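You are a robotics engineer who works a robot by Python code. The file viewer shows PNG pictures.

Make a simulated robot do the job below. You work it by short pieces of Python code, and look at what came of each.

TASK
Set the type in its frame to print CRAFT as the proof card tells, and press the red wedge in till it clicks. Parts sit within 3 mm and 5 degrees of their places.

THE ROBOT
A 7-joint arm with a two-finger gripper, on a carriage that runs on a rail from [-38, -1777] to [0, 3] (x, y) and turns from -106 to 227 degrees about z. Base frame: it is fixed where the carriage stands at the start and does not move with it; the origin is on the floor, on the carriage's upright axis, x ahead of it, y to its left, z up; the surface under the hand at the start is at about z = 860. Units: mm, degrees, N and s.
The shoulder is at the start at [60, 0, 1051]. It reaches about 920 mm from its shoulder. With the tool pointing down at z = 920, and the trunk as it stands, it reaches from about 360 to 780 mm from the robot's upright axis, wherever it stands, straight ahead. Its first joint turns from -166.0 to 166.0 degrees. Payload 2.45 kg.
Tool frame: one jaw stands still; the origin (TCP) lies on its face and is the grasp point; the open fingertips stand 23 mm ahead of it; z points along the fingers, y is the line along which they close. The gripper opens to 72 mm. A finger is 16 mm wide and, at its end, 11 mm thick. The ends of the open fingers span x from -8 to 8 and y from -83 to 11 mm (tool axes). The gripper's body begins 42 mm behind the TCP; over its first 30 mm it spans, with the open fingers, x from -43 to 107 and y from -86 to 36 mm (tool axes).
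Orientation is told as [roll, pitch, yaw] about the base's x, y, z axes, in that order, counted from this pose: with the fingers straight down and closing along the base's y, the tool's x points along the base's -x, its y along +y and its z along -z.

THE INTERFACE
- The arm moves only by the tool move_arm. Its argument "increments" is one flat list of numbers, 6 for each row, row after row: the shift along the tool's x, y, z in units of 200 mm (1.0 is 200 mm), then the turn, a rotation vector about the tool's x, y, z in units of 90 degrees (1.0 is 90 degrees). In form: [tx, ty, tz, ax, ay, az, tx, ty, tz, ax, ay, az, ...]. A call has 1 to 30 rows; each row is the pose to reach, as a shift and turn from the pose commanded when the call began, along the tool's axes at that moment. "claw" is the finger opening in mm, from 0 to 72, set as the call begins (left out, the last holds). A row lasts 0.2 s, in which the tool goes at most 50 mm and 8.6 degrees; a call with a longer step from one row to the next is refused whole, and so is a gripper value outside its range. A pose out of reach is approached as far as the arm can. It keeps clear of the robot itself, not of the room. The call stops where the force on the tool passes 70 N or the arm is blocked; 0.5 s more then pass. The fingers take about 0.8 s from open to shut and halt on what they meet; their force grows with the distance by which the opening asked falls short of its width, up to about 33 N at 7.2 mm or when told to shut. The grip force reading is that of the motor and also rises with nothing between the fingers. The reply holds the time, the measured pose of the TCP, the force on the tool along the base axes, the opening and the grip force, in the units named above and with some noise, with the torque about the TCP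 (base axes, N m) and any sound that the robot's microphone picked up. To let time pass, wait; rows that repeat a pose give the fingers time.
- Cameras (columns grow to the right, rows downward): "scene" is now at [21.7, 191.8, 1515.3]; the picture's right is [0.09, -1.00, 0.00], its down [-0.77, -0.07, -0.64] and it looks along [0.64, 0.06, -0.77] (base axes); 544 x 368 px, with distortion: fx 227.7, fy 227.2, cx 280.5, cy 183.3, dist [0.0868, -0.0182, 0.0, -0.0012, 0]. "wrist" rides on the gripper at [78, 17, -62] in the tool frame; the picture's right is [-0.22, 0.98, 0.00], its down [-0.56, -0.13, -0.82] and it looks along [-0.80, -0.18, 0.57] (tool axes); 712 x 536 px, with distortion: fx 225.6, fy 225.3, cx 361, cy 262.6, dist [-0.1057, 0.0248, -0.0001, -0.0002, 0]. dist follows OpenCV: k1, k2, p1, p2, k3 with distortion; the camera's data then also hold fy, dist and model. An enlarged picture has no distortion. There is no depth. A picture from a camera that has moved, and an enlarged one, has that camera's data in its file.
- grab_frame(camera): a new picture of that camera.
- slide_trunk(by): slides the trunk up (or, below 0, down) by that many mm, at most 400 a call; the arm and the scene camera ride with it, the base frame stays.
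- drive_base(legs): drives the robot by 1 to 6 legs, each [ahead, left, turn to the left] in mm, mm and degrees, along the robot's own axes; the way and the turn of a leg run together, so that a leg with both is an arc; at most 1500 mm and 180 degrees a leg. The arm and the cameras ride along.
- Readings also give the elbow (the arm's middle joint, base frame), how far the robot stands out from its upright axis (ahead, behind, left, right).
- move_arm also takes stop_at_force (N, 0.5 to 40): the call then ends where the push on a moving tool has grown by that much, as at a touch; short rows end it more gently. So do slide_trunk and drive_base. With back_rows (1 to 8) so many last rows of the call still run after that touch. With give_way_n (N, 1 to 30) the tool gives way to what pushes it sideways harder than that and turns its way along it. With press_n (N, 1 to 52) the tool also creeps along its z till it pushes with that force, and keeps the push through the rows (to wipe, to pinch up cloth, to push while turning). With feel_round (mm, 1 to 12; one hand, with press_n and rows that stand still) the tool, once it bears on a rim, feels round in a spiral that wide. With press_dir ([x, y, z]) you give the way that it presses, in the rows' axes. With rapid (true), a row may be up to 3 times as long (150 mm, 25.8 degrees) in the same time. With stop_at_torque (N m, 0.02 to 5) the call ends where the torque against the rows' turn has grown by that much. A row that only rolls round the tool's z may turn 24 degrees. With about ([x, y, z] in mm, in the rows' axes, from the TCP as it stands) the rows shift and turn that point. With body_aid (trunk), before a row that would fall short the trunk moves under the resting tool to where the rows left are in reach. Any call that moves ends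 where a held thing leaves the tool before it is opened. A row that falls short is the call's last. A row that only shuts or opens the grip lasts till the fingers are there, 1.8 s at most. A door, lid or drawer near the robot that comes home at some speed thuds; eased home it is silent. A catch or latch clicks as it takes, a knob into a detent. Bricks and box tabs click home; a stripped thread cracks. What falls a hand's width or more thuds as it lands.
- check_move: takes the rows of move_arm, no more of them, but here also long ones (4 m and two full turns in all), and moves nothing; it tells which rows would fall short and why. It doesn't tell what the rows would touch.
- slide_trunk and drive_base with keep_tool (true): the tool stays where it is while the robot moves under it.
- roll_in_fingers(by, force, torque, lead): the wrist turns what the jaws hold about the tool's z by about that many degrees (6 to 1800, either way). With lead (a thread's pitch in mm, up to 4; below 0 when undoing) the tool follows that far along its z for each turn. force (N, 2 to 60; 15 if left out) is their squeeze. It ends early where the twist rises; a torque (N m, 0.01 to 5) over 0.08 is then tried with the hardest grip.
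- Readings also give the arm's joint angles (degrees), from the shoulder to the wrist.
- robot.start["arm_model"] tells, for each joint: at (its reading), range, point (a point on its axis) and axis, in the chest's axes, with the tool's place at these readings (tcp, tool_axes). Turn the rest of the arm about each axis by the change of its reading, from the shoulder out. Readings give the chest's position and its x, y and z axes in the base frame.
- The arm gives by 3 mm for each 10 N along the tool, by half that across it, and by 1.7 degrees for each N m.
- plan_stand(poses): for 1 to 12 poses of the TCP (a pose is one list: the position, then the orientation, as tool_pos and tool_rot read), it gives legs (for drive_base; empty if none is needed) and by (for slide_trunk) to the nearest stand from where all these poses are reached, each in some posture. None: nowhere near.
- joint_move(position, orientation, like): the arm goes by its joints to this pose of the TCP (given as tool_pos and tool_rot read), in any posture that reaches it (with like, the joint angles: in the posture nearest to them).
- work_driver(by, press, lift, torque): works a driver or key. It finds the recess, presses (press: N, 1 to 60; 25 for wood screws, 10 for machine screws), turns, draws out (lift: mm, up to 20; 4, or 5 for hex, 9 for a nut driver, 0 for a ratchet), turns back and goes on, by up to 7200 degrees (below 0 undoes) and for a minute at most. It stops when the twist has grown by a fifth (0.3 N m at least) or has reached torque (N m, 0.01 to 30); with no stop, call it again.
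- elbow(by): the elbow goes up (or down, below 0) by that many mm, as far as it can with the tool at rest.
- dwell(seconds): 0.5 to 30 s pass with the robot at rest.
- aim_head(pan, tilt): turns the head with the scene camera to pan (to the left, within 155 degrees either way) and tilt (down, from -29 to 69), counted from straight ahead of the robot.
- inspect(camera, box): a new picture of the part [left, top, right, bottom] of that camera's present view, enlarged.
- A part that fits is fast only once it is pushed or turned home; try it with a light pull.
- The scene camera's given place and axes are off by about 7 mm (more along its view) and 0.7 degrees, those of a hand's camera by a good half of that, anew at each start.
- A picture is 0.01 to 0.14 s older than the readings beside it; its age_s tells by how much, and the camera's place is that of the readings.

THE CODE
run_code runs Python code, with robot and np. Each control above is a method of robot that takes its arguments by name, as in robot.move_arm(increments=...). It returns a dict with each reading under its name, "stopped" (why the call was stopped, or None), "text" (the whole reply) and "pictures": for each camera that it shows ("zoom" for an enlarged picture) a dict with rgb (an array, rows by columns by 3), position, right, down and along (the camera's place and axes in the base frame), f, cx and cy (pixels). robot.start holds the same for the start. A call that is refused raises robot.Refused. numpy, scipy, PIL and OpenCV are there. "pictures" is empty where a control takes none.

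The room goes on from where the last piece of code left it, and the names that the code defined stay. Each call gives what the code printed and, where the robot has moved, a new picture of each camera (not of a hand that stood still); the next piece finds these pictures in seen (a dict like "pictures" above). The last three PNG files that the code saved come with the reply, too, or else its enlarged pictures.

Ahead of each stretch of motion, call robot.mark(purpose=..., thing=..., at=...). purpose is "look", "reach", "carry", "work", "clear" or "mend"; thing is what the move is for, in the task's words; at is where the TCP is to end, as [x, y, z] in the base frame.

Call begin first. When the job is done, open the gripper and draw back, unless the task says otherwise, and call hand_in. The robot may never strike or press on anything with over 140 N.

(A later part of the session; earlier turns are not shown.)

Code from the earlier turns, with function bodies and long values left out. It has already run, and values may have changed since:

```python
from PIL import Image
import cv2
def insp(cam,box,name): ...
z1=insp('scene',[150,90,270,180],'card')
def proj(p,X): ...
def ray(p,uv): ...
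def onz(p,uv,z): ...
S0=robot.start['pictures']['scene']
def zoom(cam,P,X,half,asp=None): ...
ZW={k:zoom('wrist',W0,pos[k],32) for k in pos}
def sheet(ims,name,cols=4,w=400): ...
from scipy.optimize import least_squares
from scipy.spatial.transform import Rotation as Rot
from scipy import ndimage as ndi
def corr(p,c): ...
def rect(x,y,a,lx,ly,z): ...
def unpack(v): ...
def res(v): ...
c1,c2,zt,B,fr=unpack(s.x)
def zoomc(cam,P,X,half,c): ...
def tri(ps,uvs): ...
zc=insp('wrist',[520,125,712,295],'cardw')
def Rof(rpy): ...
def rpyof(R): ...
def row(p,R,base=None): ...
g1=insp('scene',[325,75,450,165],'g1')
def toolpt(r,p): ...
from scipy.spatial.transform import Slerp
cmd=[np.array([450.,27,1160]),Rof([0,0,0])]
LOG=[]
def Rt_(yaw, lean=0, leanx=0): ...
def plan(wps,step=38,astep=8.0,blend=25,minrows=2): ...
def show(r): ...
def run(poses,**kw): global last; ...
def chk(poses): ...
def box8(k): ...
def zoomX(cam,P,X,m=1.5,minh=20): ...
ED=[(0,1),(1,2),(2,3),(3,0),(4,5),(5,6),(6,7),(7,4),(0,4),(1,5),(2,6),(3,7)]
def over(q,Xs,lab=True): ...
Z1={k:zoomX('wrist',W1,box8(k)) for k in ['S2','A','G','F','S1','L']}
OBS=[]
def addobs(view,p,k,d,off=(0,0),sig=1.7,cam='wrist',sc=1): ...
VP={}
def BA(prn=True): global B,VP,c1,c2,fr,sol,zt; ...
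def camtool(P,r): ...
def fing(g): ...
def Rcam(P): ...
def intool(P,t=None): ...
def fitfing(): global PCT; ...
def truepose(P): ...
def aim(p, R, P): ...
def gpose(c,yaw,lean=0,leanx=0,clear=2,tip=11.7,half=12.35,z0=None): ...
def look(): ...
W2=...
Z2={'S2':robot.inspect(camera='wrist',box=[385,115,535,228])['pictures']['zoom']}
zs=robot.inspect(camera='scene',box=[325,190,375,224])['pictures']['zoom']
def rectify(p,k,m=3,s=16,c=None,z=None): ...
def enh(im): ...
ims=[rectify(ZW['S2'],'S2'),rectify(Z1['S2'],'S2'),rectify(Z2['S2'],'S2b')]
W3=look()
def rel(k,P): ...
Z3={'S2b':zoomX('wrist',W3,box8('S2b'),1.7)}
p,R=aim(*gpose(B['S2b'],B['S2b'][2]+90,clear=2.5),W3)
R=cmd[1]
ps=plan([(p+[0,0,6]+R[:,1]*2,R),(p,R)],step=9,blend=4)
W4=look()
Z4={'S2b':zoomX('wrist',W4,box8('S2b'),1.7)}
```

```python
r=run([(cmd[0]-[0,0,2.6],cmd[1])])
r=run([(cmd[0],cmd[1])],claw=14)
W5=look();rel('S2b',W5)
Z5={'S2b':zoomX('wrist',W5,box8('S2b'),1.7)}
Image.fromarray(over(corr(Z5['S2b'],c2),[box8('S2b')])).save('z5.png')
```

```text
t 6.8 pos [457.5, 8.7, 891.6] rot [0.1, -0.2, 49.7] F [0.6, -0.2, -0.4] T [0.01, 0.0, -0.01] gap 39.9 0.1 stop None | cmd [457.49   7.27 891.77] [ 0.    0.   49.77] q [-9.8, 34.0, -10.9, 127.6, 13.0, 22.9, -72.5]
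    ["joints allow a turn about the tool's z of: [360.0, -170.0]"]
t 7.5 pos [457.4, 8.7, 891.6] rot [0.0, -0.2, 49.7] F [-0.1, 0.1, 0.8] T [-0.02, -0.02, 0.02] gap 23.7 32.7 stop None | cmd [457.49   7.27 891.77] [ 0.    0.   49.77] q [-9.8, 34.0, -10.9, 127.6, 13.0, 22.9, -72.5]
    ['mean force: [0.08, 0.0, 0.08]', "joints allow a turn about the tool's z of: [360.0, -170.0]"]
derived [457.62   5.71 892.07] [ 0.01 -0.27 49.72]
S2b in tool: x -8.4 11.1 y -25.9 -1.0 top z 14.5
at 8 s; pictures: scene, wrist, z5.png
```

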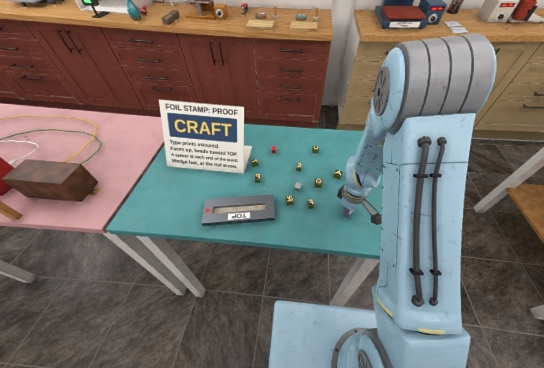

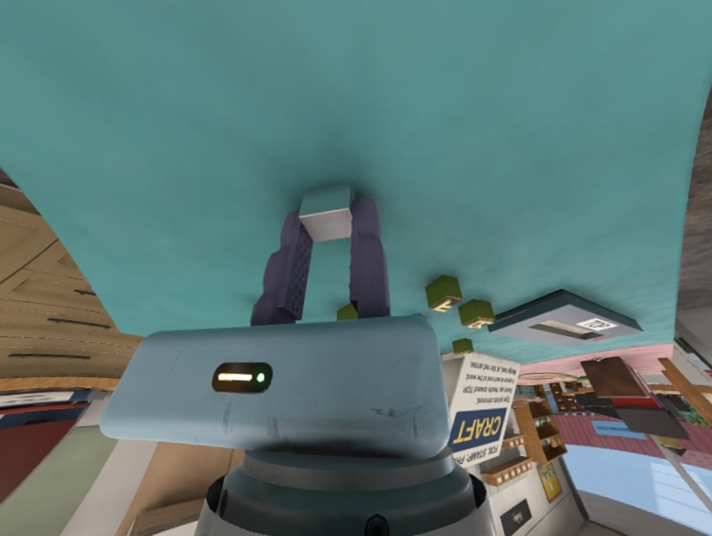

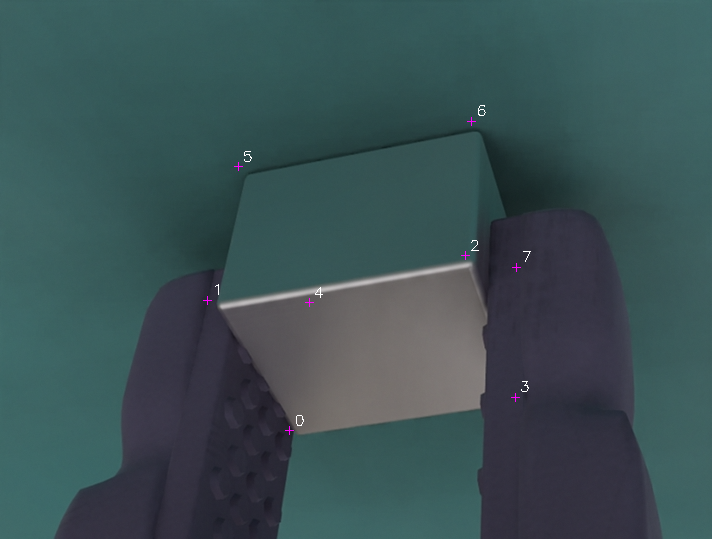

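```python
def hbox(h):
    # held box in tool axes: h = centre of bottom (3), rotvec deg (3), wx, ly, height; corners 0-3 top, 4-7 bottom; 1,2 face the camera
    L=np.array([[-1,-1],[1,-1],[1,1],[-1,1]])*[h[6]/2,h[7]/2]
    X=np.r_[np.c_[L,np.full(4,-h[8])],np.c_[L,np.zeros(4)]]
    return X@Rot.from_rotvec(h[3:6],degrees=True).as_matrix().T+h[:3]
def fitheld(p,d,h0,sg=(2,.6,.7,1.5,2,1.5,.4,.2,.4)):
    q=intool(p);h0=np.array(h0,float)
    s=least_squares(lambda h:np.r_[((proj(q,hbox(h)[list(d)])-np.array(list(d.values())))/1.5).ravel(),(h-h0)/sg],h0)
    print('held',s.x,'res',s.fun);return s.x
H=fitheld(Z5['S2b'],{0:(297,435),1:(217,305),2:(472,262),5:(246,175),6:(481,129)},[1,-12.3,33.9,0,0,0,19.4,24.7,19.4])
def axes():
    a=np.radians(fr[2]);return np.array([np.cos(a),np.sin(a),0]),np.array([-np.sin(a),np.cos(a),0]),np.array([fr[6],fr[7],zt+fr[5]])
def toslot(X):
    w,u,o=axes();return (np.atleast_2d(X)-o)@np.array([w,u,[0,0,1]]).T
def ppose(uc,hz,R,wc=0):
    w,u,o=axes();return o+u*uc+w*wc+[0,0,hz]-R@H[:3],R
p,R=ppose(-85.5+1+9.7,12,Rt_(fr[2]+90))
ps=plan([(cmd[0]+[0,0,50],cmd[1]),(p+[0,0,24],R),(p,R)],blend=22);print(len(ps),chk(ps))
robot.mark(purpose='carry',thing='spacer',at=[float(p[0]),float(p[1]),float(p[2]-22)])
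r=run(ps);W6=look()
def heldw(P):
    p_,R_=truepose(P);return hbox(H)@R_.T+p_
print(toslot(heldw(W6))[4:])
Z6={'h':zoomX('wrist',W6,np.r_[heldw(W6),box8('L')[[1,2,5,6]]],1.4),'O':zoomX('wrist',W6,box8('O')[[1,2,5,6]],1.2)}
sheet([over(corr(Z6['h'],c2),[box8('L'),heldw(W6)]),over(corr(Z6['O'],c2),[box8('O')])],'z6',2,712)
```

```text
held [  0.72 -12.66  33.38  -0.31  -0.13  -0.24  19.39  24.84  19.21] res [-0.08  0.06 -0.17  0.31  0.42 -0.16  0.9  -0.58 -0.93  0.2  -0.14 -0.6  -0.74 -0.2  -0.07 -0.16 -0.03  0.72 -0.47]
11 every row is in reach
t 10.1 pos [444.9, 286.1, 920.3] rot [0.2, 0.0, 99.9] F [0.2, -0.7, 0.3] T [-0.01, 0.01, -0.02] gap 23.7 32.8 stop None | cmd [445.82 283.2  921.21] [ 0.    0.   99.97] q [-38.4, 36.6, -2.5, 110.8, -7.0, 38.2, -75.7]
    ["joints allow a turn about the tool's z of: [360.0, -140.0]"]
derived [445.06 282.55 919.46] [ 0.17  0.08 99.78]
[[ 11.45 -65.69  10.12]
 [ 11.47 -85.07  10.1 ]
 [-13.38 -85.1   10.31]
 [-13.39 -65.71  10.33]]
at 10 s; pictures: scene, wrist, z6.png
```

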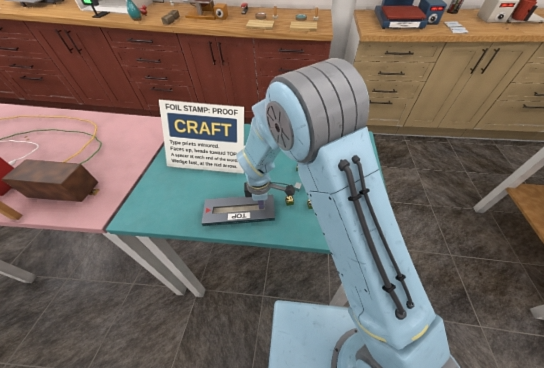

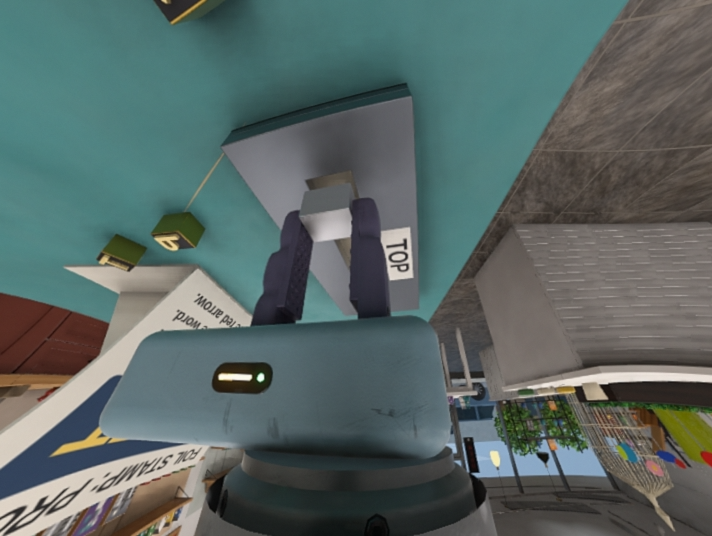

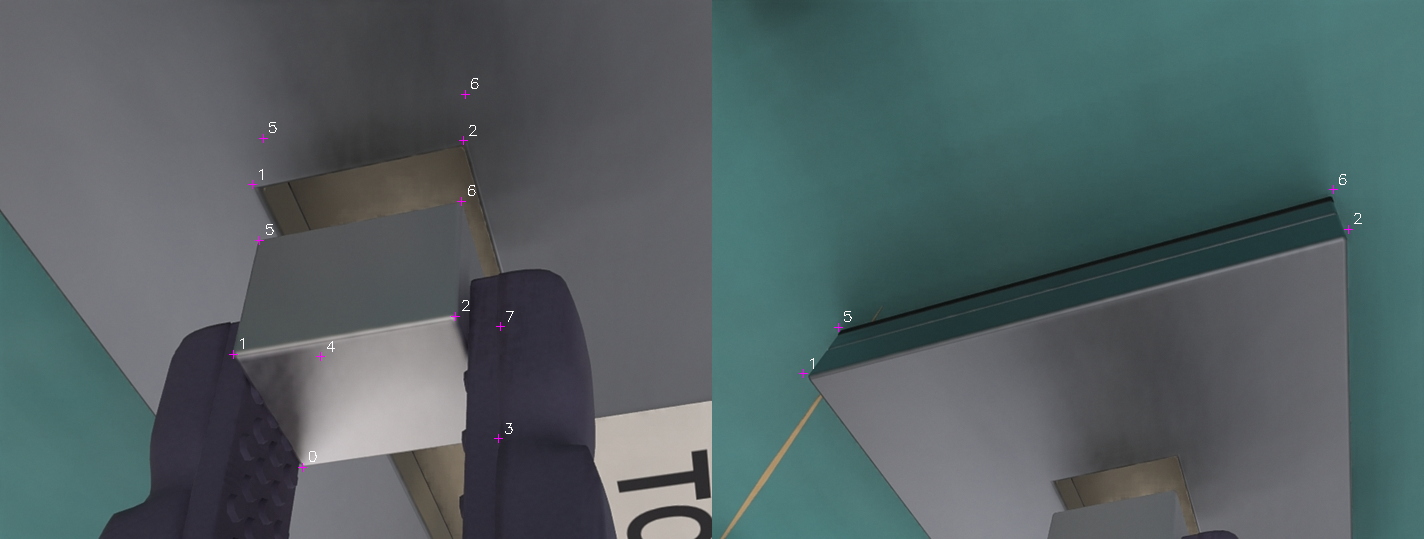

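```python
for k in ('T','P'): Z6[k]=zoomX('wrist',W6,box8(k))
Z6['far']=robot.inspect(camera='wrist',box=[300,220,440,325])['pictures']['zoom']
Z6['e']=robot.inspect(camera='wrist',box=[292,155,372,215])['pictures']['zoom']
Z6['c']=robot.inspect(camera='wrist',box=[50,200,230,335])['pictures']['zoom']
Z6['s']=robot.inspect(camera='scene',box=[225,160,315,222])['pictures']['zoom']
sheet([over(corr(Z6[k],c2),[box8(k)]) for k in 'TP']+[over(corr(Z6['far'],c2),[box8('O')]),Z6['e']['rgb'],Z6['c']['rgb'],Z6['s']['rgb']],'z6b',3,712)
```

```text
at 10 s; pictures: none, as the robot has not moved
```

View /workdir/runs/start0/z6b.png

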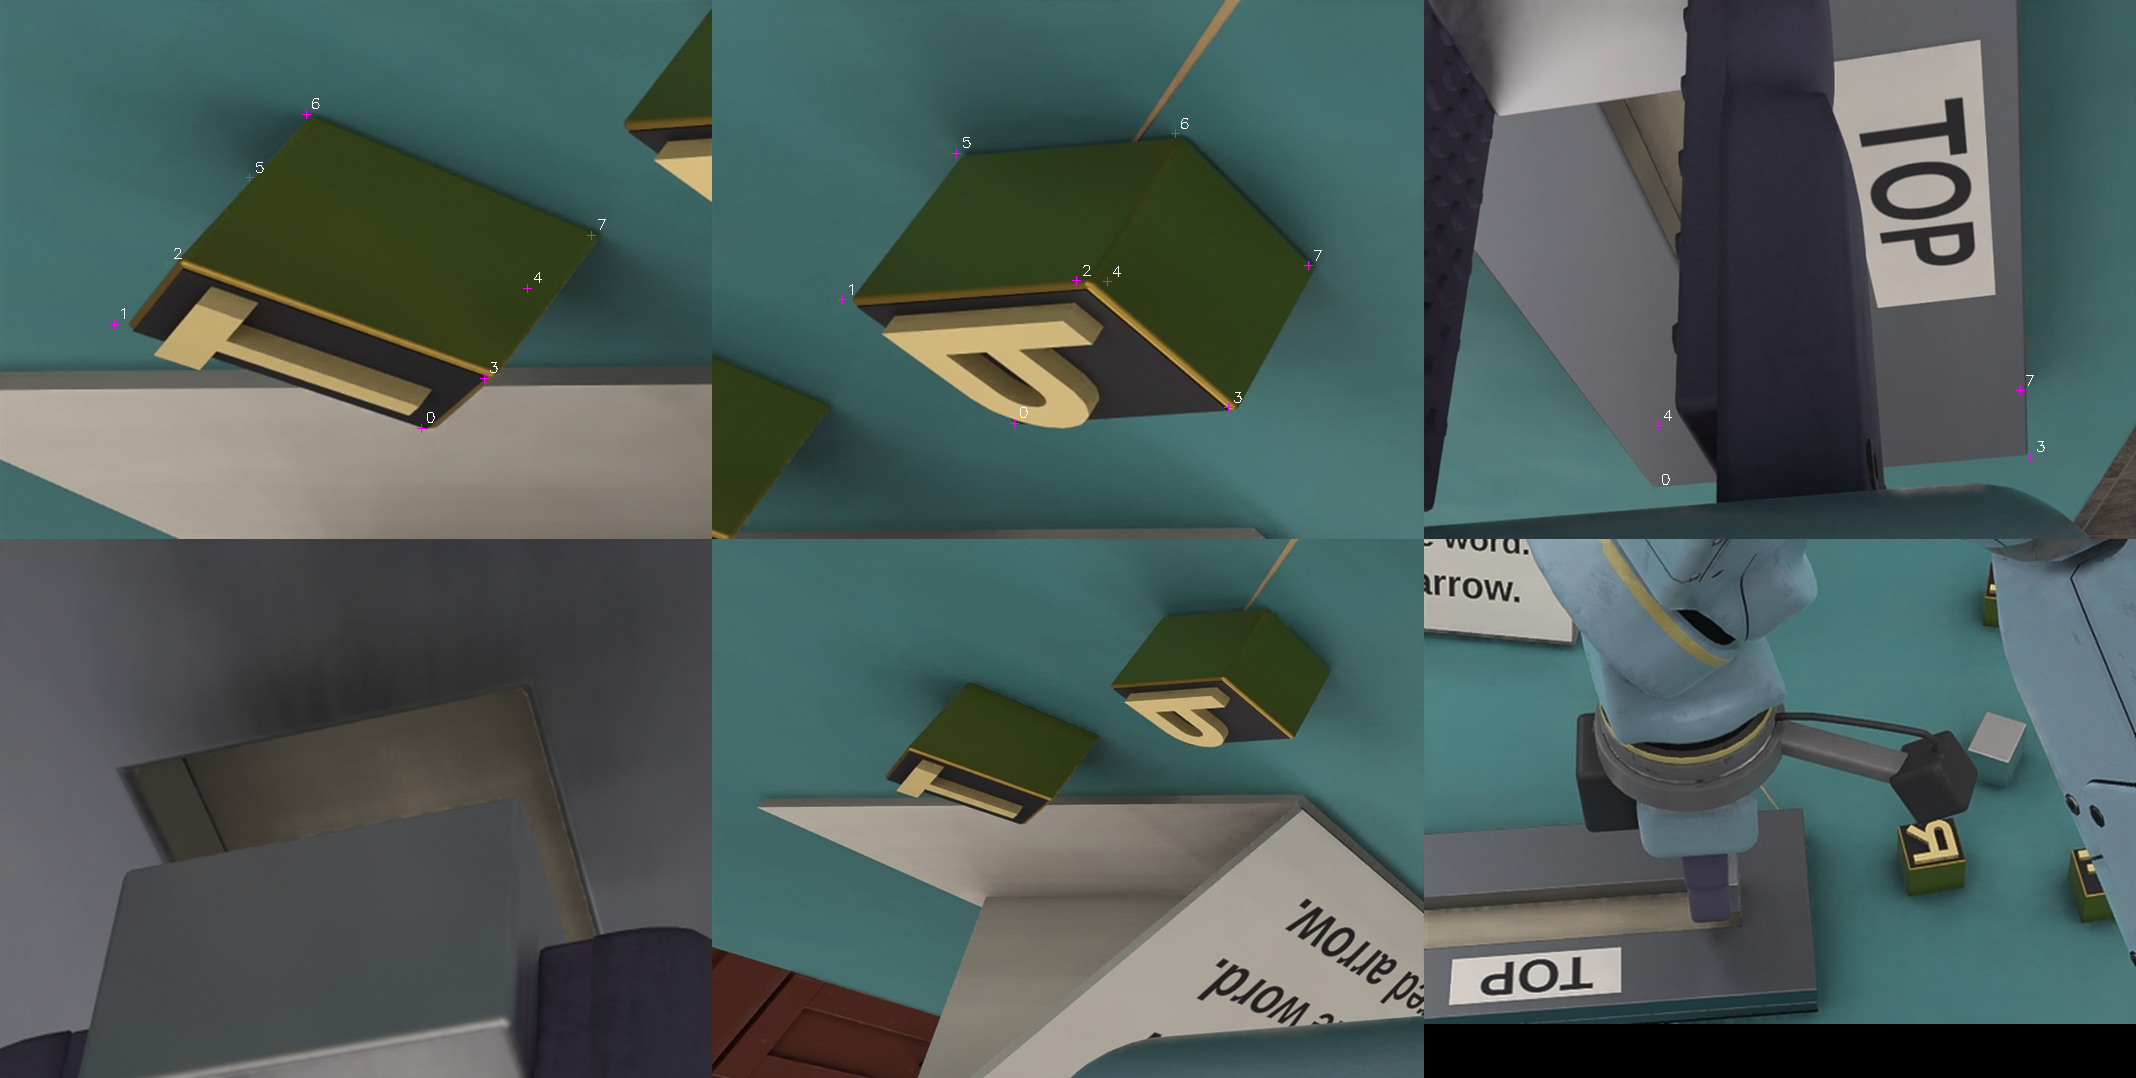

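```python
addobs(6,Z6['T'],'T',{0:(433,431),1:(128,327),2:(181,263),3:(492,377),6:(312,114),7:(600,237)},sig=2.5)
addobs(6,Z6['P'],'P',{1:(851,302),2:(1087,283),3:(1237,408),5:(961,156),6:(1184,136),7:(1316,268)},(712,0),sig=2.5)
addobs(6,Z6['far'],'O',{0:(1655,488),3:(2028,455)},(1424,0))
addobs(6,Z6['e'],'L',{1:(116,769),2:(530,683)},(0,539),sig=2)
addobs(6,Z6['O'],'O',{1:(809,377),2:(1347,237),5:(839,331),6:(1332,196)},(712,0),sig=1.2)
BA();fitfing()
H=fitheld(Z5['S2b'],{0:(297,435),1:(217,305),2:(472,262),5:(246,175),6:(481,129)},[1,-12.3,33.9,0,0,0,19.4,24.7,19.4])
def heldw(P,vp=np.zeros(6)):
    q=corr(P,c2+vp);t=intool(P)
    return (hbox(H)-t['position'])@Rcam(t)@Rcam(q).T+q['position']
print(toslot(heldw(W6,VP[6]))[4:])
```

```text
rms 0.6824261502608729 c1 [ 6.97 -2.33  9.39  0.44  0.13  0.11] c2 [ 2.31 -0.06 -2.82 -0.5  -0.04  0.  ] sd [0.49 2.26 1.69 0.06 0.11 0.08 2.77] zt 857.9847918675349 
frame [445.06 358.71   9.9   94.46 230.87  17.68 445.35 358.8   27.32 172.45] [0.73 0.69 0.13 0.26 0.57 0.16 0.73 0.7  0.15 0.51]
W [752.76 275.35   4.29  24.71  15.58  19.92]
C [768.57 101.09   7.48  22.56  25.    20.73]
T [666.83 343.1   29.59  20.35  25.02  20.59]
E [659.28 167.18  -3.49  24.86  17.93  20.65]
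A [632.42  18.63 -22.82  24.76  26.93  20.89]
P [587.35 318.62   3.28  24.86  19.54  20.46]
G [582.58  93.65   0.63  25.51  24.96  20.86]
S1 [559.44 167.51 -17.52  24.9   19.51  19.33]
R [495.17 194.13  16.23  23.97  24.7   20.73]
F [486.58 121.76  15.19  24.71  16.44  20.99]
S2 [520.78 -39.26 -42.37  24.79  19.35  19.6 ]
S2b [466.64  -4.   -40.3   24.96  19.56  19.47]
0 [-0.1   0.16 -0.14 -0.02 -0.01  0.01]
1 [ 0.36 -0.09 -0.03 -0.    0.03 -0.07]
2 [ 0.06 -0.14  0.27  0.09 -0.02  0.03]
3 [-0.17  0.02  0.08 -0.01 -0.01 -0.  ]
6 [-0.03  0.05 -0.16 -0.03  0.02  0.01]
[ 75.36  17.19 -61.96   0.31   7.54] [-0.01 -0.3  -0.36 -0.03 -0.16 -1.44  0.02  1.3   1.37  2.7  -0.88  0.06  0.01 -0.22 -0.4 ]
held [  0.72 -12.66  33.37  -0.3   -0.15  -0.2   19.39  24.85  19.21] res [-0.08  0.06 -0.17  0.31  0.41 -0.16  0.91 -0.58 -0.93  0.2  -0.14 -0.59 -0.75 -0.2  -0.08 -0.13 -0.03  0.73 -0.47]
[[ 11.37 -66.74  10.69]
 [ 11.4  -86.13  10.65]
 [-13.45 -86.16  10.87]
 [-13.48 -66.77  10.9 ]]
at 10 s; pictures: none, as the robot has not moved
```

```python
def sh(dw,du,dz):
    w,u,o=axes();return cmd[0]+w*dw+u*du+[0,0,dz]
def line(p,n,R=None):
    R=cmd[1] if R is None else R; sl=Slerp([0,1],Rot.from_matrix(np.array([cmd[1],R])))
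    return [(cmd[0]+(p-cmd[0])*(i+1)/n,sl((i+1)/n).as_matrix()) for i in range(n)]
def see(name,extra=(),m=1.6):
    P=look();X=heldw(P);s=toslot(X);print('held bottom centre',s[4:].mean(0),'u',s[4:,1].min().round(2),s[4:,1].max().round(2),'top centre',s[:4].mean(0),'yaw',np.degrees(np.arctan((s[5,1]-s[6,1])/(s[5,0]-s[6,0]))).round(2))
    z=zoomX('wrist',P,X,m);q=corr(z,c2);im=over(q,[box8('L')[:4],X]+[box8(k) for k in extra],lab=False)
    w,u,o=axes()
    for sg in(-1,1):
        for uv in proj(q,[o+sg*w*fr[8]/2+u*t for t in np.arange(-80,81,5.)]):
            if np.abs(uv).max()<2000: cv2.circle(im,tuple(int(round(x)) for x in uv),1,(0,255,255),-1)
    Image.fromarray(im).save(name+'.png');return P,z
r=run([(sh(.7,2,-4),cmd[1]),(sh(1,3,-8),cmd[1])])
W7,z7=see('z7')
```

```text
t 10.9 pos [446.4, 287.4, 913.2] rot [0.2, 0.0, 99.8] F [-0.2, 0.8, 0.0] T [0.0, 0.0, -0.02] gap 23.7 33.3 stop None | cmd [446.29 286.32 913.21] [ 0.    0.   99.97] q [-38.4, 37.6, -2.4, 110.5, -6.8, 37.3, -75.3]
    ["joints allow a turn about the tool's z of: [360.0, -140.0]"]
derived [447.52 283.24 912.84] [ 0.19  0.11 99.81]
held bottom centre [  1.69 -75.6    3.77] u -85.32 -65.88 top centre [  1.86 -75.62  22.98] yaw 0.11
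at 11 s; pictures: scene, wrist, z7.png
```

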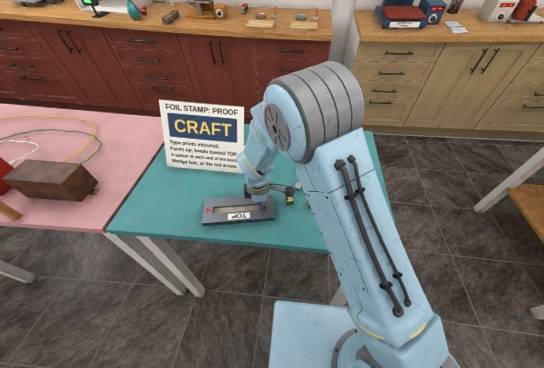

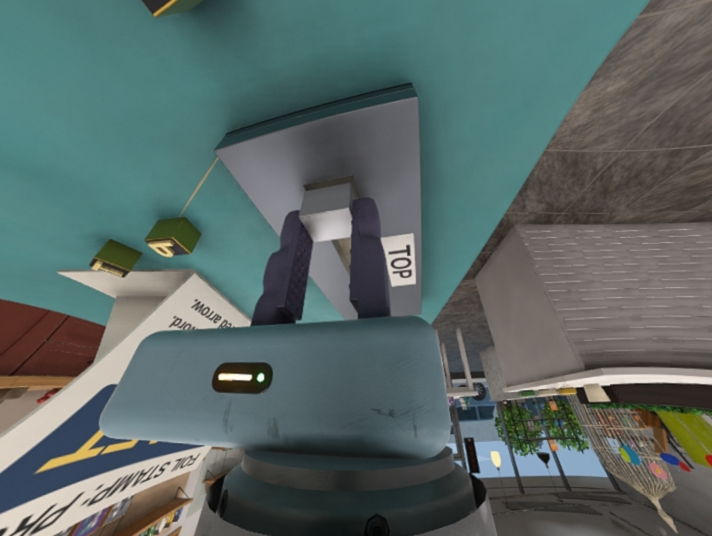

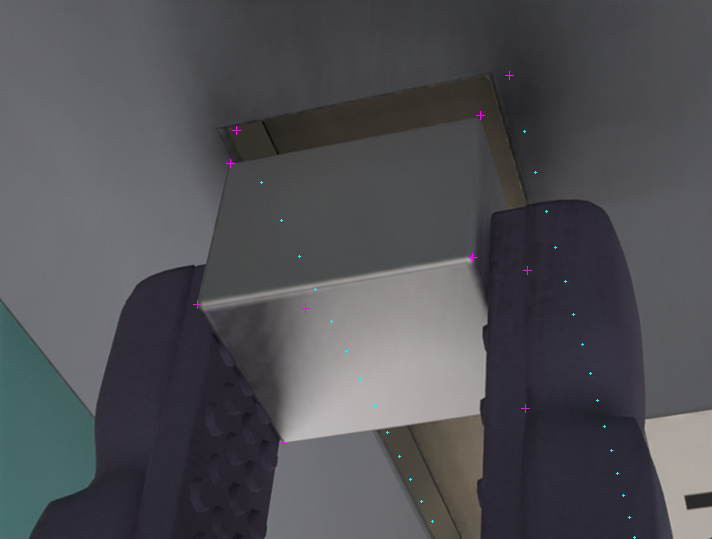

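```python
z7o=zoomX('wrist',W7,box8('O')[[1,2,5,6]],1.2)
z7f=robot.inspect(camera='wrist',box=[300,220,440,325])['pictures']['zoom']
sheet([over(corr(z7o,c2),[box8('O')]),over(corr(z7f,c2),[box8('O')])],'z7b',2,712)
```

```text
at 11 s; pictures: z7b.png
```

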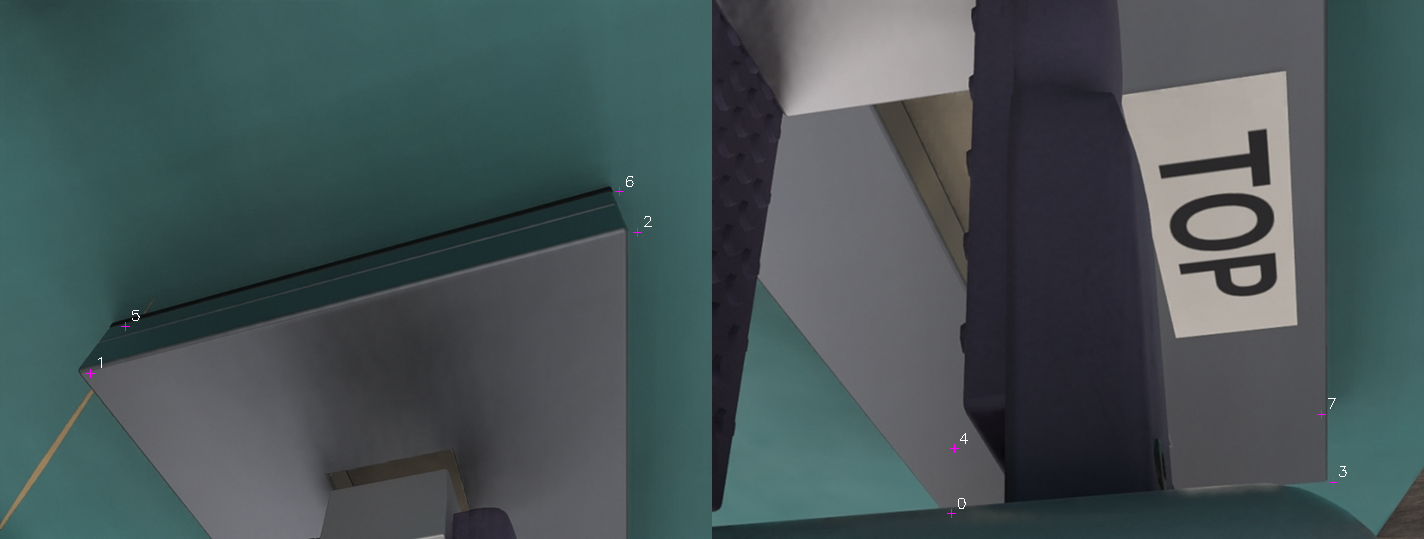

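```python
def BA(prn=True):
    global c1,c2,zt,B,fr,VP,sol
    ks=list(B); views=sorted({o[1] for o in OBS if o[0]=='wrist'})
    G={}
    for o in OBS: G.setdefault((id(o[2]),o[3]),[]).append(o)
    G=[(g[0][0],g[0][1],{k:v for k,v in g[0][2].items() if k!='rgb'},g[0][3],[o[4] for o in g],np.array([o[5] for o in g]),np.array([o[6] for o in g])[:,None]) for g in G.values()]
    nb=13+6*len(ks)
    def setv(v):
        global c1,c2,zt,B,fr,VP
        c1,c2,zt=v[:6],v[6:12],v[12];B={k:v[13+6*i:19+6*i] for i,k in enumerate(ks)};fr=v[nb:nb+10]
        VP={w:v[nb+10+6*i:nb+16+6*i] for i,w in enumerate(views)}
    v0=np.r_[c1,c2,zt,np.concatenate([B[k] for k in ks]),fr,np.concatenate([VP.get(w,np.zeros(6)) for w in views])]
    def f(v):
        setv(v); r=[c1/[5,5,8,.5,.5,.5],c2/[3,3,4,.35,.35,.35],[(zt-860)/5],(v-v0)*1e-3]+[VP[w]/[.8,.8,.8,.07,.07,.07] for w in views]
        for cam,w,p,k,idx,uv,sg in G:
            q=corr(p,c1 if cam=='scene' else c2+VP[w])
            r.append(((proj(q,box8(k)[idx])-uv)/sg).ravel())
        return np.concatenate(r)
    sol=least_squares(f,v0,loss='soft_l1',max_nfev=25); setv(sol.x)
    print('rms',np.sqrt(np.mean(sol.fun**2)).round(2),'c2',c2,'zt',zt.round(2),'\nframe',fr)
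    if prn:
        for k in B: print(k,B[k])
        for w in VP: print(w,VP[w])
addobs(7,z7,'L',{1:(217,128),2:(493,72)})
addobs(7,z7o,'O',{1:(78,371),2:(627,228),5:(112,324),6:(611,186)},sig=1.2)
addobs(7,z7f,'O',{3:(1328,481)},(712,0))
BA();fitfing()
H=fitheld(Z5['S2b'],{0:(297,435),1:(217,305),2:(472,262),5:(246,175),6:(481,129)},[1,-12.3,33.9,0,0,0,19.4,24.7,19.4])
print(toslot(heldw(W6,VP[6]))[4:]);print(toslot(heldw(W7,VP[7]))[4:])
```

```text
rms 0.67 c2 [ 2.27  0.11 -2.27 -0.52 -0.05  0.05] zt 858.02 
frame [445.79 359.03   9.88  94.56 231.    17.67 446.04 359.1   27.37 172.51]
W [753.59 275.49   4.26  24.73  15.59  19.91]
C [769.18 101.12   7.43  22.58  25.01  20.72]
T [667.66 343.32  29.56  20.38  25.04  20.59]
E [659.93 167.29  -3.54  24.87  17.94  20.63]
A [632.88  18.74 -22.88  24.75  26.93  20.88]
P [588.1  318.85   3.23  24.87  19.55  20.48]
G [583.11  93.79   0.58  25.51  24.96  20.86]
S1 [560.03 167.67 -17.56  24.9   19.52  19.33]
R [495.78 194.33  16.18  23.98  24.71  20.72]
F [487.14 121.94  15.15  24.7   16.44  20.96]
S2 [521.19 -39.08 -42.41  24.78  19.34  19.59]
S2b [467.12  -3.84 -40.32  24.91  19.51  19.43]
0 [ 0.04  0.21 -0.34 -0.   -0.    0.02]
1 [ 0.35 -0.1  -0.16 -0.01  0.01 -0.09]
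2 [ 0.02 -0.12  0.19  0.08 -0.03  0.01]
3 [-0.4  -0.02  0.36 -0.01 -0.    0.  ]
6 [-0.65  0.1  -0.6  -0.02  0.03 -0.01]
7 [ 0.94 -0.04  0.39 -0.02 -0.    0.04]
[ 75.86  17.33 -62.07   0.3    7.53] [-0.02 -0.42 -0.35  0.05 -0.14 -1.47  0.01  1.4   1.35  2.75 -0.71  0.11 -0.02 -0.25 -0.43]
held [  0.68 -12.67  33.38  -0.33  -0.18  -0.17  19.38  24.84  19.21] res [-0.07  0.06 -0.18  0.32  0.42 -0.17  0.9  -0.58 -0.92  0.19 -0.16 -0.61 -0.74 -0.22 -0.09 -0.11 -0.04  0.71 -0.49]
[[ 11.34 -66.86  10.82]
 [ 11.37 -86.24  10.78]
 [-13.47 -86.28  11.  ]
 [-13.5  -66.9   11.04]]
[[ 12.68 -65.01   3.28]
 [ 12.71 -84.4    3.24]
 [-12.13 -84.43   3.48]
 [-12.16 -65.04   3.52]]
at 11 s; pictures: none, as the robot has not moved
```

```python
r=run([(sh(-.3,0,-3),cmd[1]),(sh(-.3,0,-6.5),cmd[1]),(sh(-.3,-.3,-10),cmd[1]),(sh(-.3,-.7,-12.5),cmd[1])],stop_at_force=4)
W8,z8=see('z8')
```

```text
t 12.0 pos [445.5, 286.8, 901.7] rot [0.1, 0.0, 99.9] F [-0.6, 0.0, 0.4] T [0.01, 0.0, 0.01] gap 23.7 33.3 stop None | cmd [446.12 285.58 900.71] [ 0.    0.   99.97] q [-38.2, 38.8, -2.2, 110.9, -6.3, 35.4, -74.8]
    ["joints allow a turn about the tool's z of: [360.0, -140.0]"]
derived [447.72 283.62 900.83] [ 0.01  0.07 99.76]
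held bottom centre [  1.36 -75.4   -8.25] u -85.1 -65.69 top centre [  1.48 -75.43  10.96] yaw 0.05
at 12 s; pictures: scene, wrist, z8.png
```

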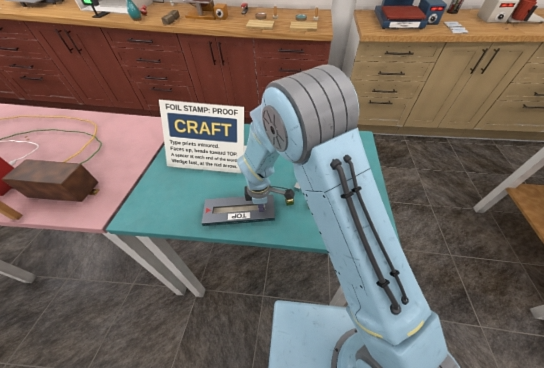

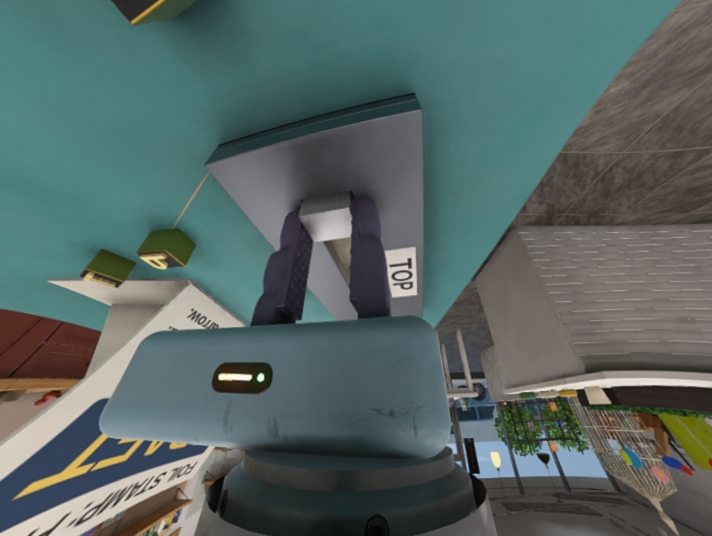

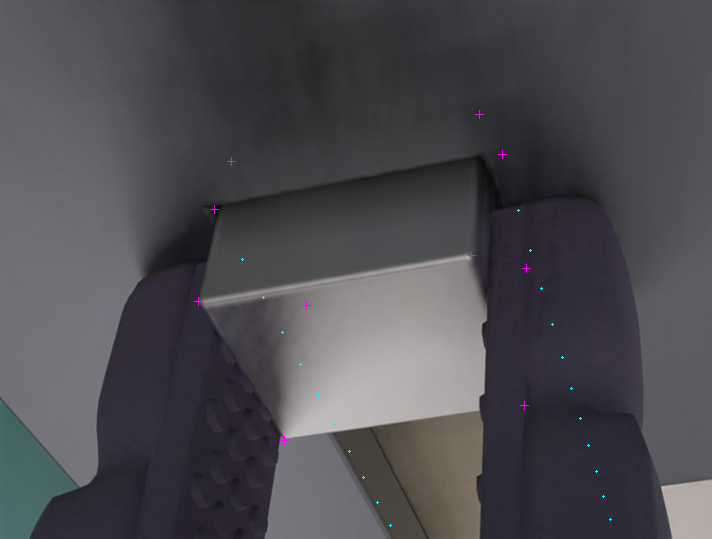

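```python
r=run([(sh(0,-.3,-1.6),cmd[1])],stop_at_force=3)
robot.mark(purpose='clear',thing='spacer',at=[*map(float,cmd[0])])
r=run([(cmd[0],cmd[1])],claw=38)
W9,z9=see('z9')
g5=insp('scene',[230,150,310,215],'g5')
```

```text
t 12.9 pos [445.5, 286.8, 901.8] rot [0.1, 0.0, 99.9] F [-0.7, -0.3, -0.4] T [0.01, 0.01, -0.05] gap 23.7 33.1 stop stopped in row 1: the force on the tool changed by as much as was asked; the commanded pose now lies on the row's line, as far along as the tool got | cmd [445.5 286.8 901.8] [ 0.1  0.  99.9] q [-38.2, 38.8, -2.2, 110.8, -6.4, 35.5, -74.8]
    ["joints allow a turn about the tool's z of: [360.0, -140.0]", "stopped in row 1: the force on the tool changed by as much as was asked; the commanded pose now lies on the row's line, as far along as the tool got"]
t 13.4 pos [445.1, 286.7, 901.8] rot [0.2, 0.0, 99.9] F [-1.4, 0.1, -0.1] T [-0.02, -0.01, 0.0] gap 38.4 0.1 stop None | cmd [445.5 286.8 901.8] [ 0.1  0.  99.9] q [-38.2, 38.8, -2.2, 110.9, -6.3, 35.5, -74.8]
    ['mean force: [-0.97, -0.21, 0.45]', "joints allow a turn about the tool's z of: [360.0, -140.0]"]
derived [447.35 283.57 900.97] [ 0.1   0.1  99.75]
held bottom centre [  0.94 -75.4   -8.13] u -85.1 -65.7 top centre [  1.08 -75.42  11.08] yaw 0.04
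at 13 s; pictures: scene, wrist, z9.png, g5.png
```

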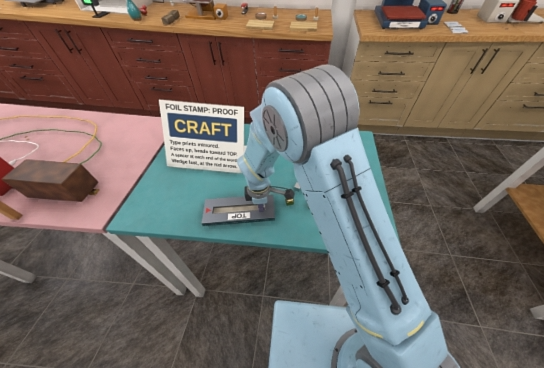

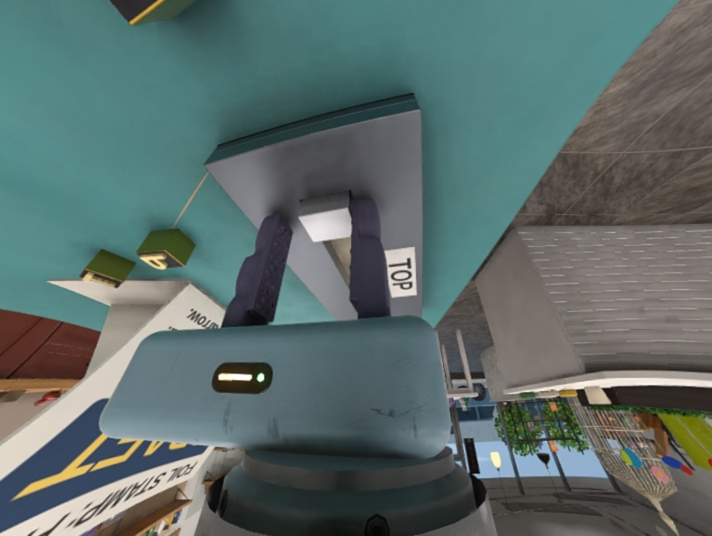

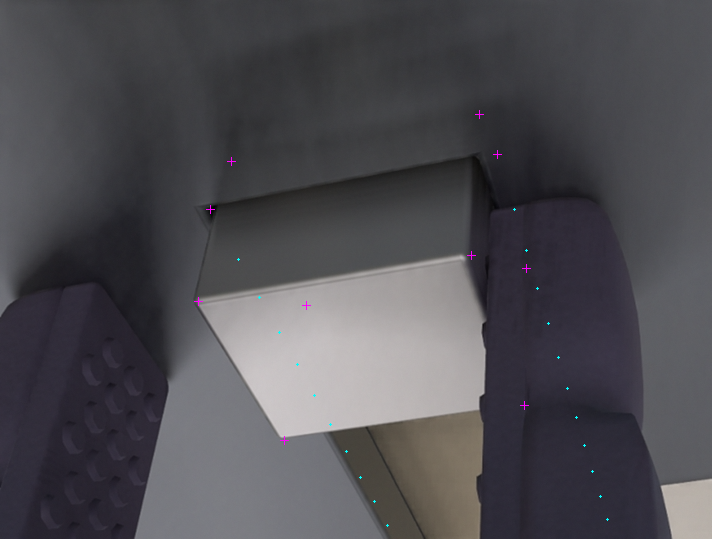

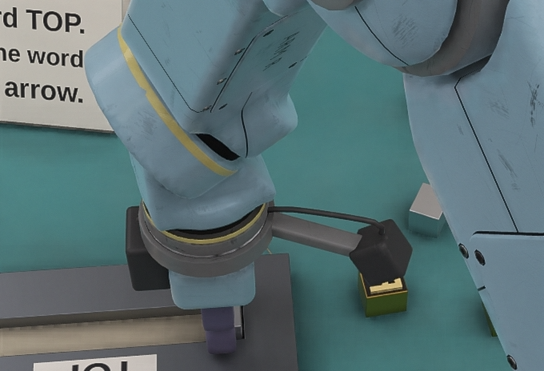

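```python
cmd[0]=np.array([446.12,285.58,900.9]);cmd[1]=Rt_(99.97)
def run(poses,**kw):
    global last
    inc=[float(x) for p,R in poses for x in row(p,R)]
    r=robot.move_arm(increments=inc,**kw)
    if r['stopped']:
        import re
        m=re.search(r'row (\d+)',r['stopped']);i=int(m.group(1))-1 if m else len(poses)-1
        a=cmd[0] if i==0 else poses[i-1][0];b=poses[i][0];d=b-a
        t=np.clip((np.array(r['tool_pos'])-a)@d/max(d@d,1e-9),0,1)
        cmd[0],cmd[1]=a+t*d,poses[i][1]
    else: cmd[0],cmd[1]=np.array(poses[-1][0],float),poses[-1][1]
    LOG.append((dict(r,pictures=None),cmd[0].copy(),cmd[1].copy())); last=r; show(r); return r
q1=corr(z1,c1);q2=corr(zc,c2+VP[0]);q3=corr(Z6['c'],c2+VP[6])
ct=tri([q1,q2],[(408,70),(367,504)]);cb=tri([q1,q2,q3],[(405,341),(279,53),(1302-712,809-539)]);cf=tri([q1,q2,q3],[(440,229),(121,281),(757-712,807-539)])
print(ct,cb,cf);ct,cb,cf=ct[0],cb[0],cf[0]
def boxpts(lo,hi,n=9):
    g=np.stack(np.meshgrid(*[np.linspace(a,b,n) for a,b in zip(lo,hi)]),-1).reshape(-1,3);return g
def cyl(r,z0,z1): return np.array([[r*np.cos(a),r*np.sin(a),z] for a in np.linspace(0,6.28,30) for z in np.linspace(z0,z1,6)])
parts=dict(fing=boxpts([-9,-53,-42],[9,14,23]),body=boxpts([-23,-86,-78],[23,36,-42]),back=boxpts([-43,-50,-78],[-22,12,-42]),disc=cyl(39,-105,-75),cam=boxpts([70,0,-95],[108,40,-48]),wrist=cyl(75,-230,-125))
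cl=onz(q1,(95,315),cb[2])[0]-cb;cl/=np.linalg.norm(cl)
card=np.array([cb+(ct-cb)*s+cl*t for s in np.linspace(0,1,60) for t in np.linspace(0,200,50)]+[cb+(cf-cb)*s+cl*t for s in np.linspace(0,1,40) for t in np.linspace(0,60,12)])
from scipy.spatial import cKDTree
KD=cKDTree(card)
def clr(p,R): return {k:round(float(KD.query(v@R.T+p)[0].min()),1) for k,v in parts.items()},'camz',round((parts['cam']@R.T+p)[:,2].min()-zt,1)
for lean in (0,15,20,24,28):
    print(lean,clr(*gpose(B['T'],B['T'][2],lean,clear=4,tip=13)))
# model check
def drawparts(p,r):
    q=corr(p,c1);im=p['rgb'].copy()
    for k in('body','back','cam'):
        v=parts[k];lo,hi=v.min(0),v.max(0)
        X=np.array([[x,y,z] for z in(lo[2],hi[2]) for x,y in((lo[0],lo[1]),(hi[0],lo[1]),(hi[0],hi[1]),(lo[0],hi[1]))]);uv=proj(q,toolpt(r,X)).round().astype(int)
        for a,b in ED: cv2.line(im,tuple(map(int,uv[a])),tuple(map(int,uv[b])),(255,0,255),1)
    return im
sheet([drawparts(g5,last),drawparts(g1,robot.start)],'gm',2,712)
```

```text
(array([ 732.9 ,  372.27, 1072.42]), [np.float64(0.15472085413335276), np.float64(0.1547208541336561)]) (array([614.73, 378.24, 863.78]), [np.float64(0.6694315573934975), np.float64(0.5940530030125163), np.float64(0.3563866489558524)]) (array([777.76, 372.95, 861.15]), [np.float64(0.0791651446961032), np.float64(0.6041107801274538), np.float64(0.6614277540478212)])
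0 ({'fing': 4.1, 'body': 0.4, 'back': 1.3, 'disc': 0.7, 'cam': 71.0, 'wrist': 2.0}, 'camz', np.float64(84.0))
15 ({'fing': 9.2, 'body': 3.9, 'back': 1.3, 'disc': 12.0, 'cam': 76.5, 'wrist': 16.8}, 'camz', np.float64(53.6))
20 ({'fing': 10.7, 'body': 8.1, 'back': 0.5, 'disc': 20.4, 'cam': 76.8, 'wrist': 30.6}, 'camz', np.float64(42.8))
24 ({'fing': 10.7, 'body': 11.9, 'back': 2.6, 'disc': 27.1, 'cam': 76.6, 'wrist': 41.5}, 'camz', np.float64(33.9))
28 ({'fing': 10.7, 'body': 15.9, 'back': 4.9, 'disc': 33.5, 'cam': 75.8, 'wrist': 52.0}, 'camz', np.float64(25.0))
at 13 s; pictures: gm.png
```

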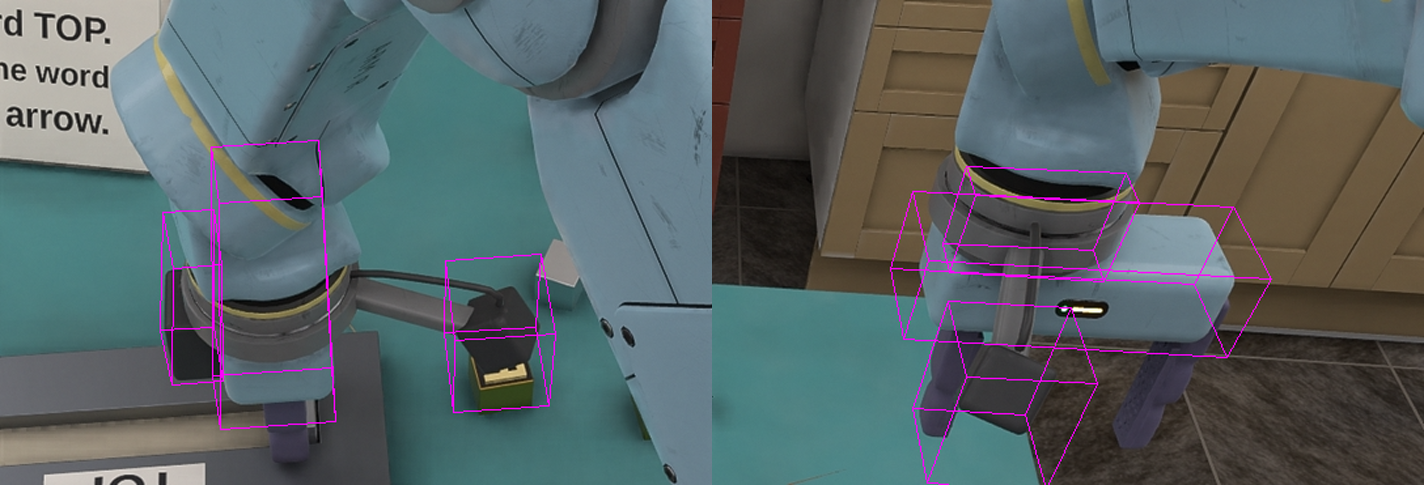

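```python
pg,R=gpose(B['T'],B['T'][2],30,clear=4,tip=13.5)
p=pg-R[:,2]*28
up=cmd[0]+cmd[1][:,1]*3
ps=[(cmd[0]+cmd[1][:,1]*1.5+[0,0,1.5],cmd[1])]+plan([(up+[0,0,38],cmd[1]),(p-R[:,2]*35,R),(p,R)],blend=20)
print(len(ps),chk(ps));print(clr(pg,R),clr(p,R));print(min(min(clr(*x)[0].values()) for x in ps))
assert 'every row' in chk(ps)
robot.mark(purpose='reach',thing='type T',at=[*map(float,pg)])
r=run(ps);W10=look();rel('T',W10)
Z10={'T':zoomX('wrist',W10,box8('T'),1.8)}
g6=zoomX('scene',S0,np.r_[box8('T'),toolpt(r,parts['body'])],1.4)
sheet([over(corr(Z10['T'],c2),[box8('T')]),drawparts(g6,r)],'z10',2,712)
```

```text
14 every row is in reach
({'fing': 11.1, 'body': 18.0, 'back': 7.5, 'disc': 36.8, 'cam': 75.5, 'wrist': 57.3}, 'camz', np.float64(21.0)) ({'fing': 12.9, 'body': 41.4, 'back': 29.8, 'disc': 59.4, 'cam': 98.6, 'wrist': 80.4}, 'camz', np.float64(45.2))
12.9
t 16.7 pos [638.5, 346.1, 916.8] rot [-0.1, -30.0, 29.7] F [-0.2, 0.0, 0.4] T [0.03, -0.03, -0.04] gap 37.8 0.1 stop None | cmd [637.41 344.97 915.69] [  0.   -30.    29.56] q [-38.5, 50.2, -12.2, 87.3, 26.3, 17.2, -28.6]
    ["joints allow a turn about the tool's z of: [240.0, -220.0]"]
derived [637.27 343.25 916.23] [ -0.08 -29.96  29.62]
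T in tool: x -13.0 4.7 y -27.4 -2.4 top z 45.8
at 17 s; pictures: scene, wrist, z10.png
```

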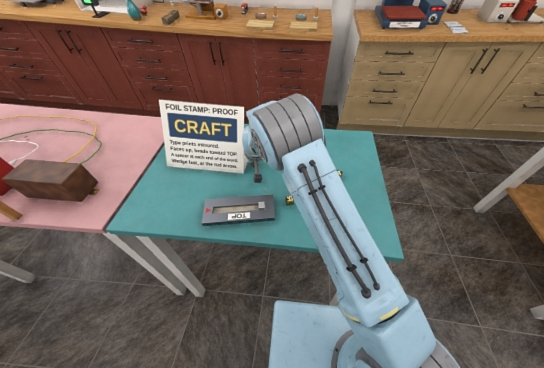

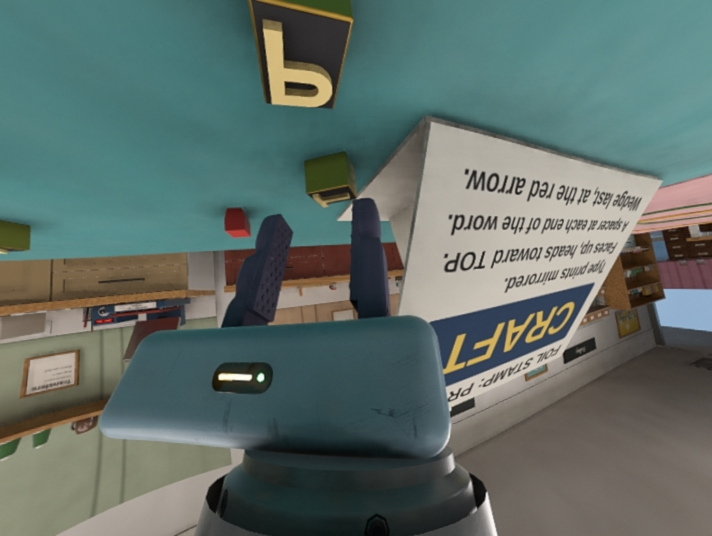

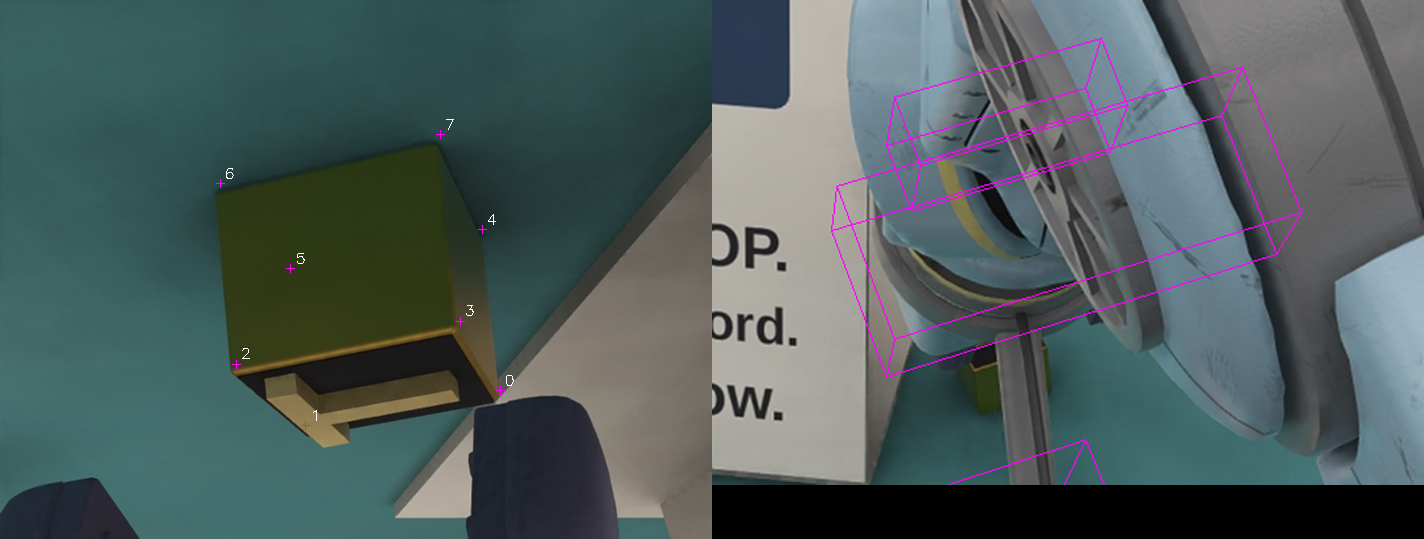

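```python
Z10['W']=zoomX('wrist',W10,box8('W'),1.6);Z10['P']=zoomX('wrist',W10,box8('P'),1.2)
Z10['c']=robot.inspect(camera='wrist',box=[320,105,480,225])['pictures']['zoom']
zs1=zoomX('scene',S0,box8('L')[[1,2,5,6]]+[0,15,10],2)
sheet([over(corr(Z10[k],c2),[box8(k)]) for k in 'WP']+[over(corr(Z10['c'],c2),[np.array([cb,cf,cb+(ct-cb)*.1,cb+(ct-cb)*.2])]),over(corr(zs1,c1),[box8('L')])],'z10b',2,712)
```

```text
at 17 s; pictures: z10b.png
```

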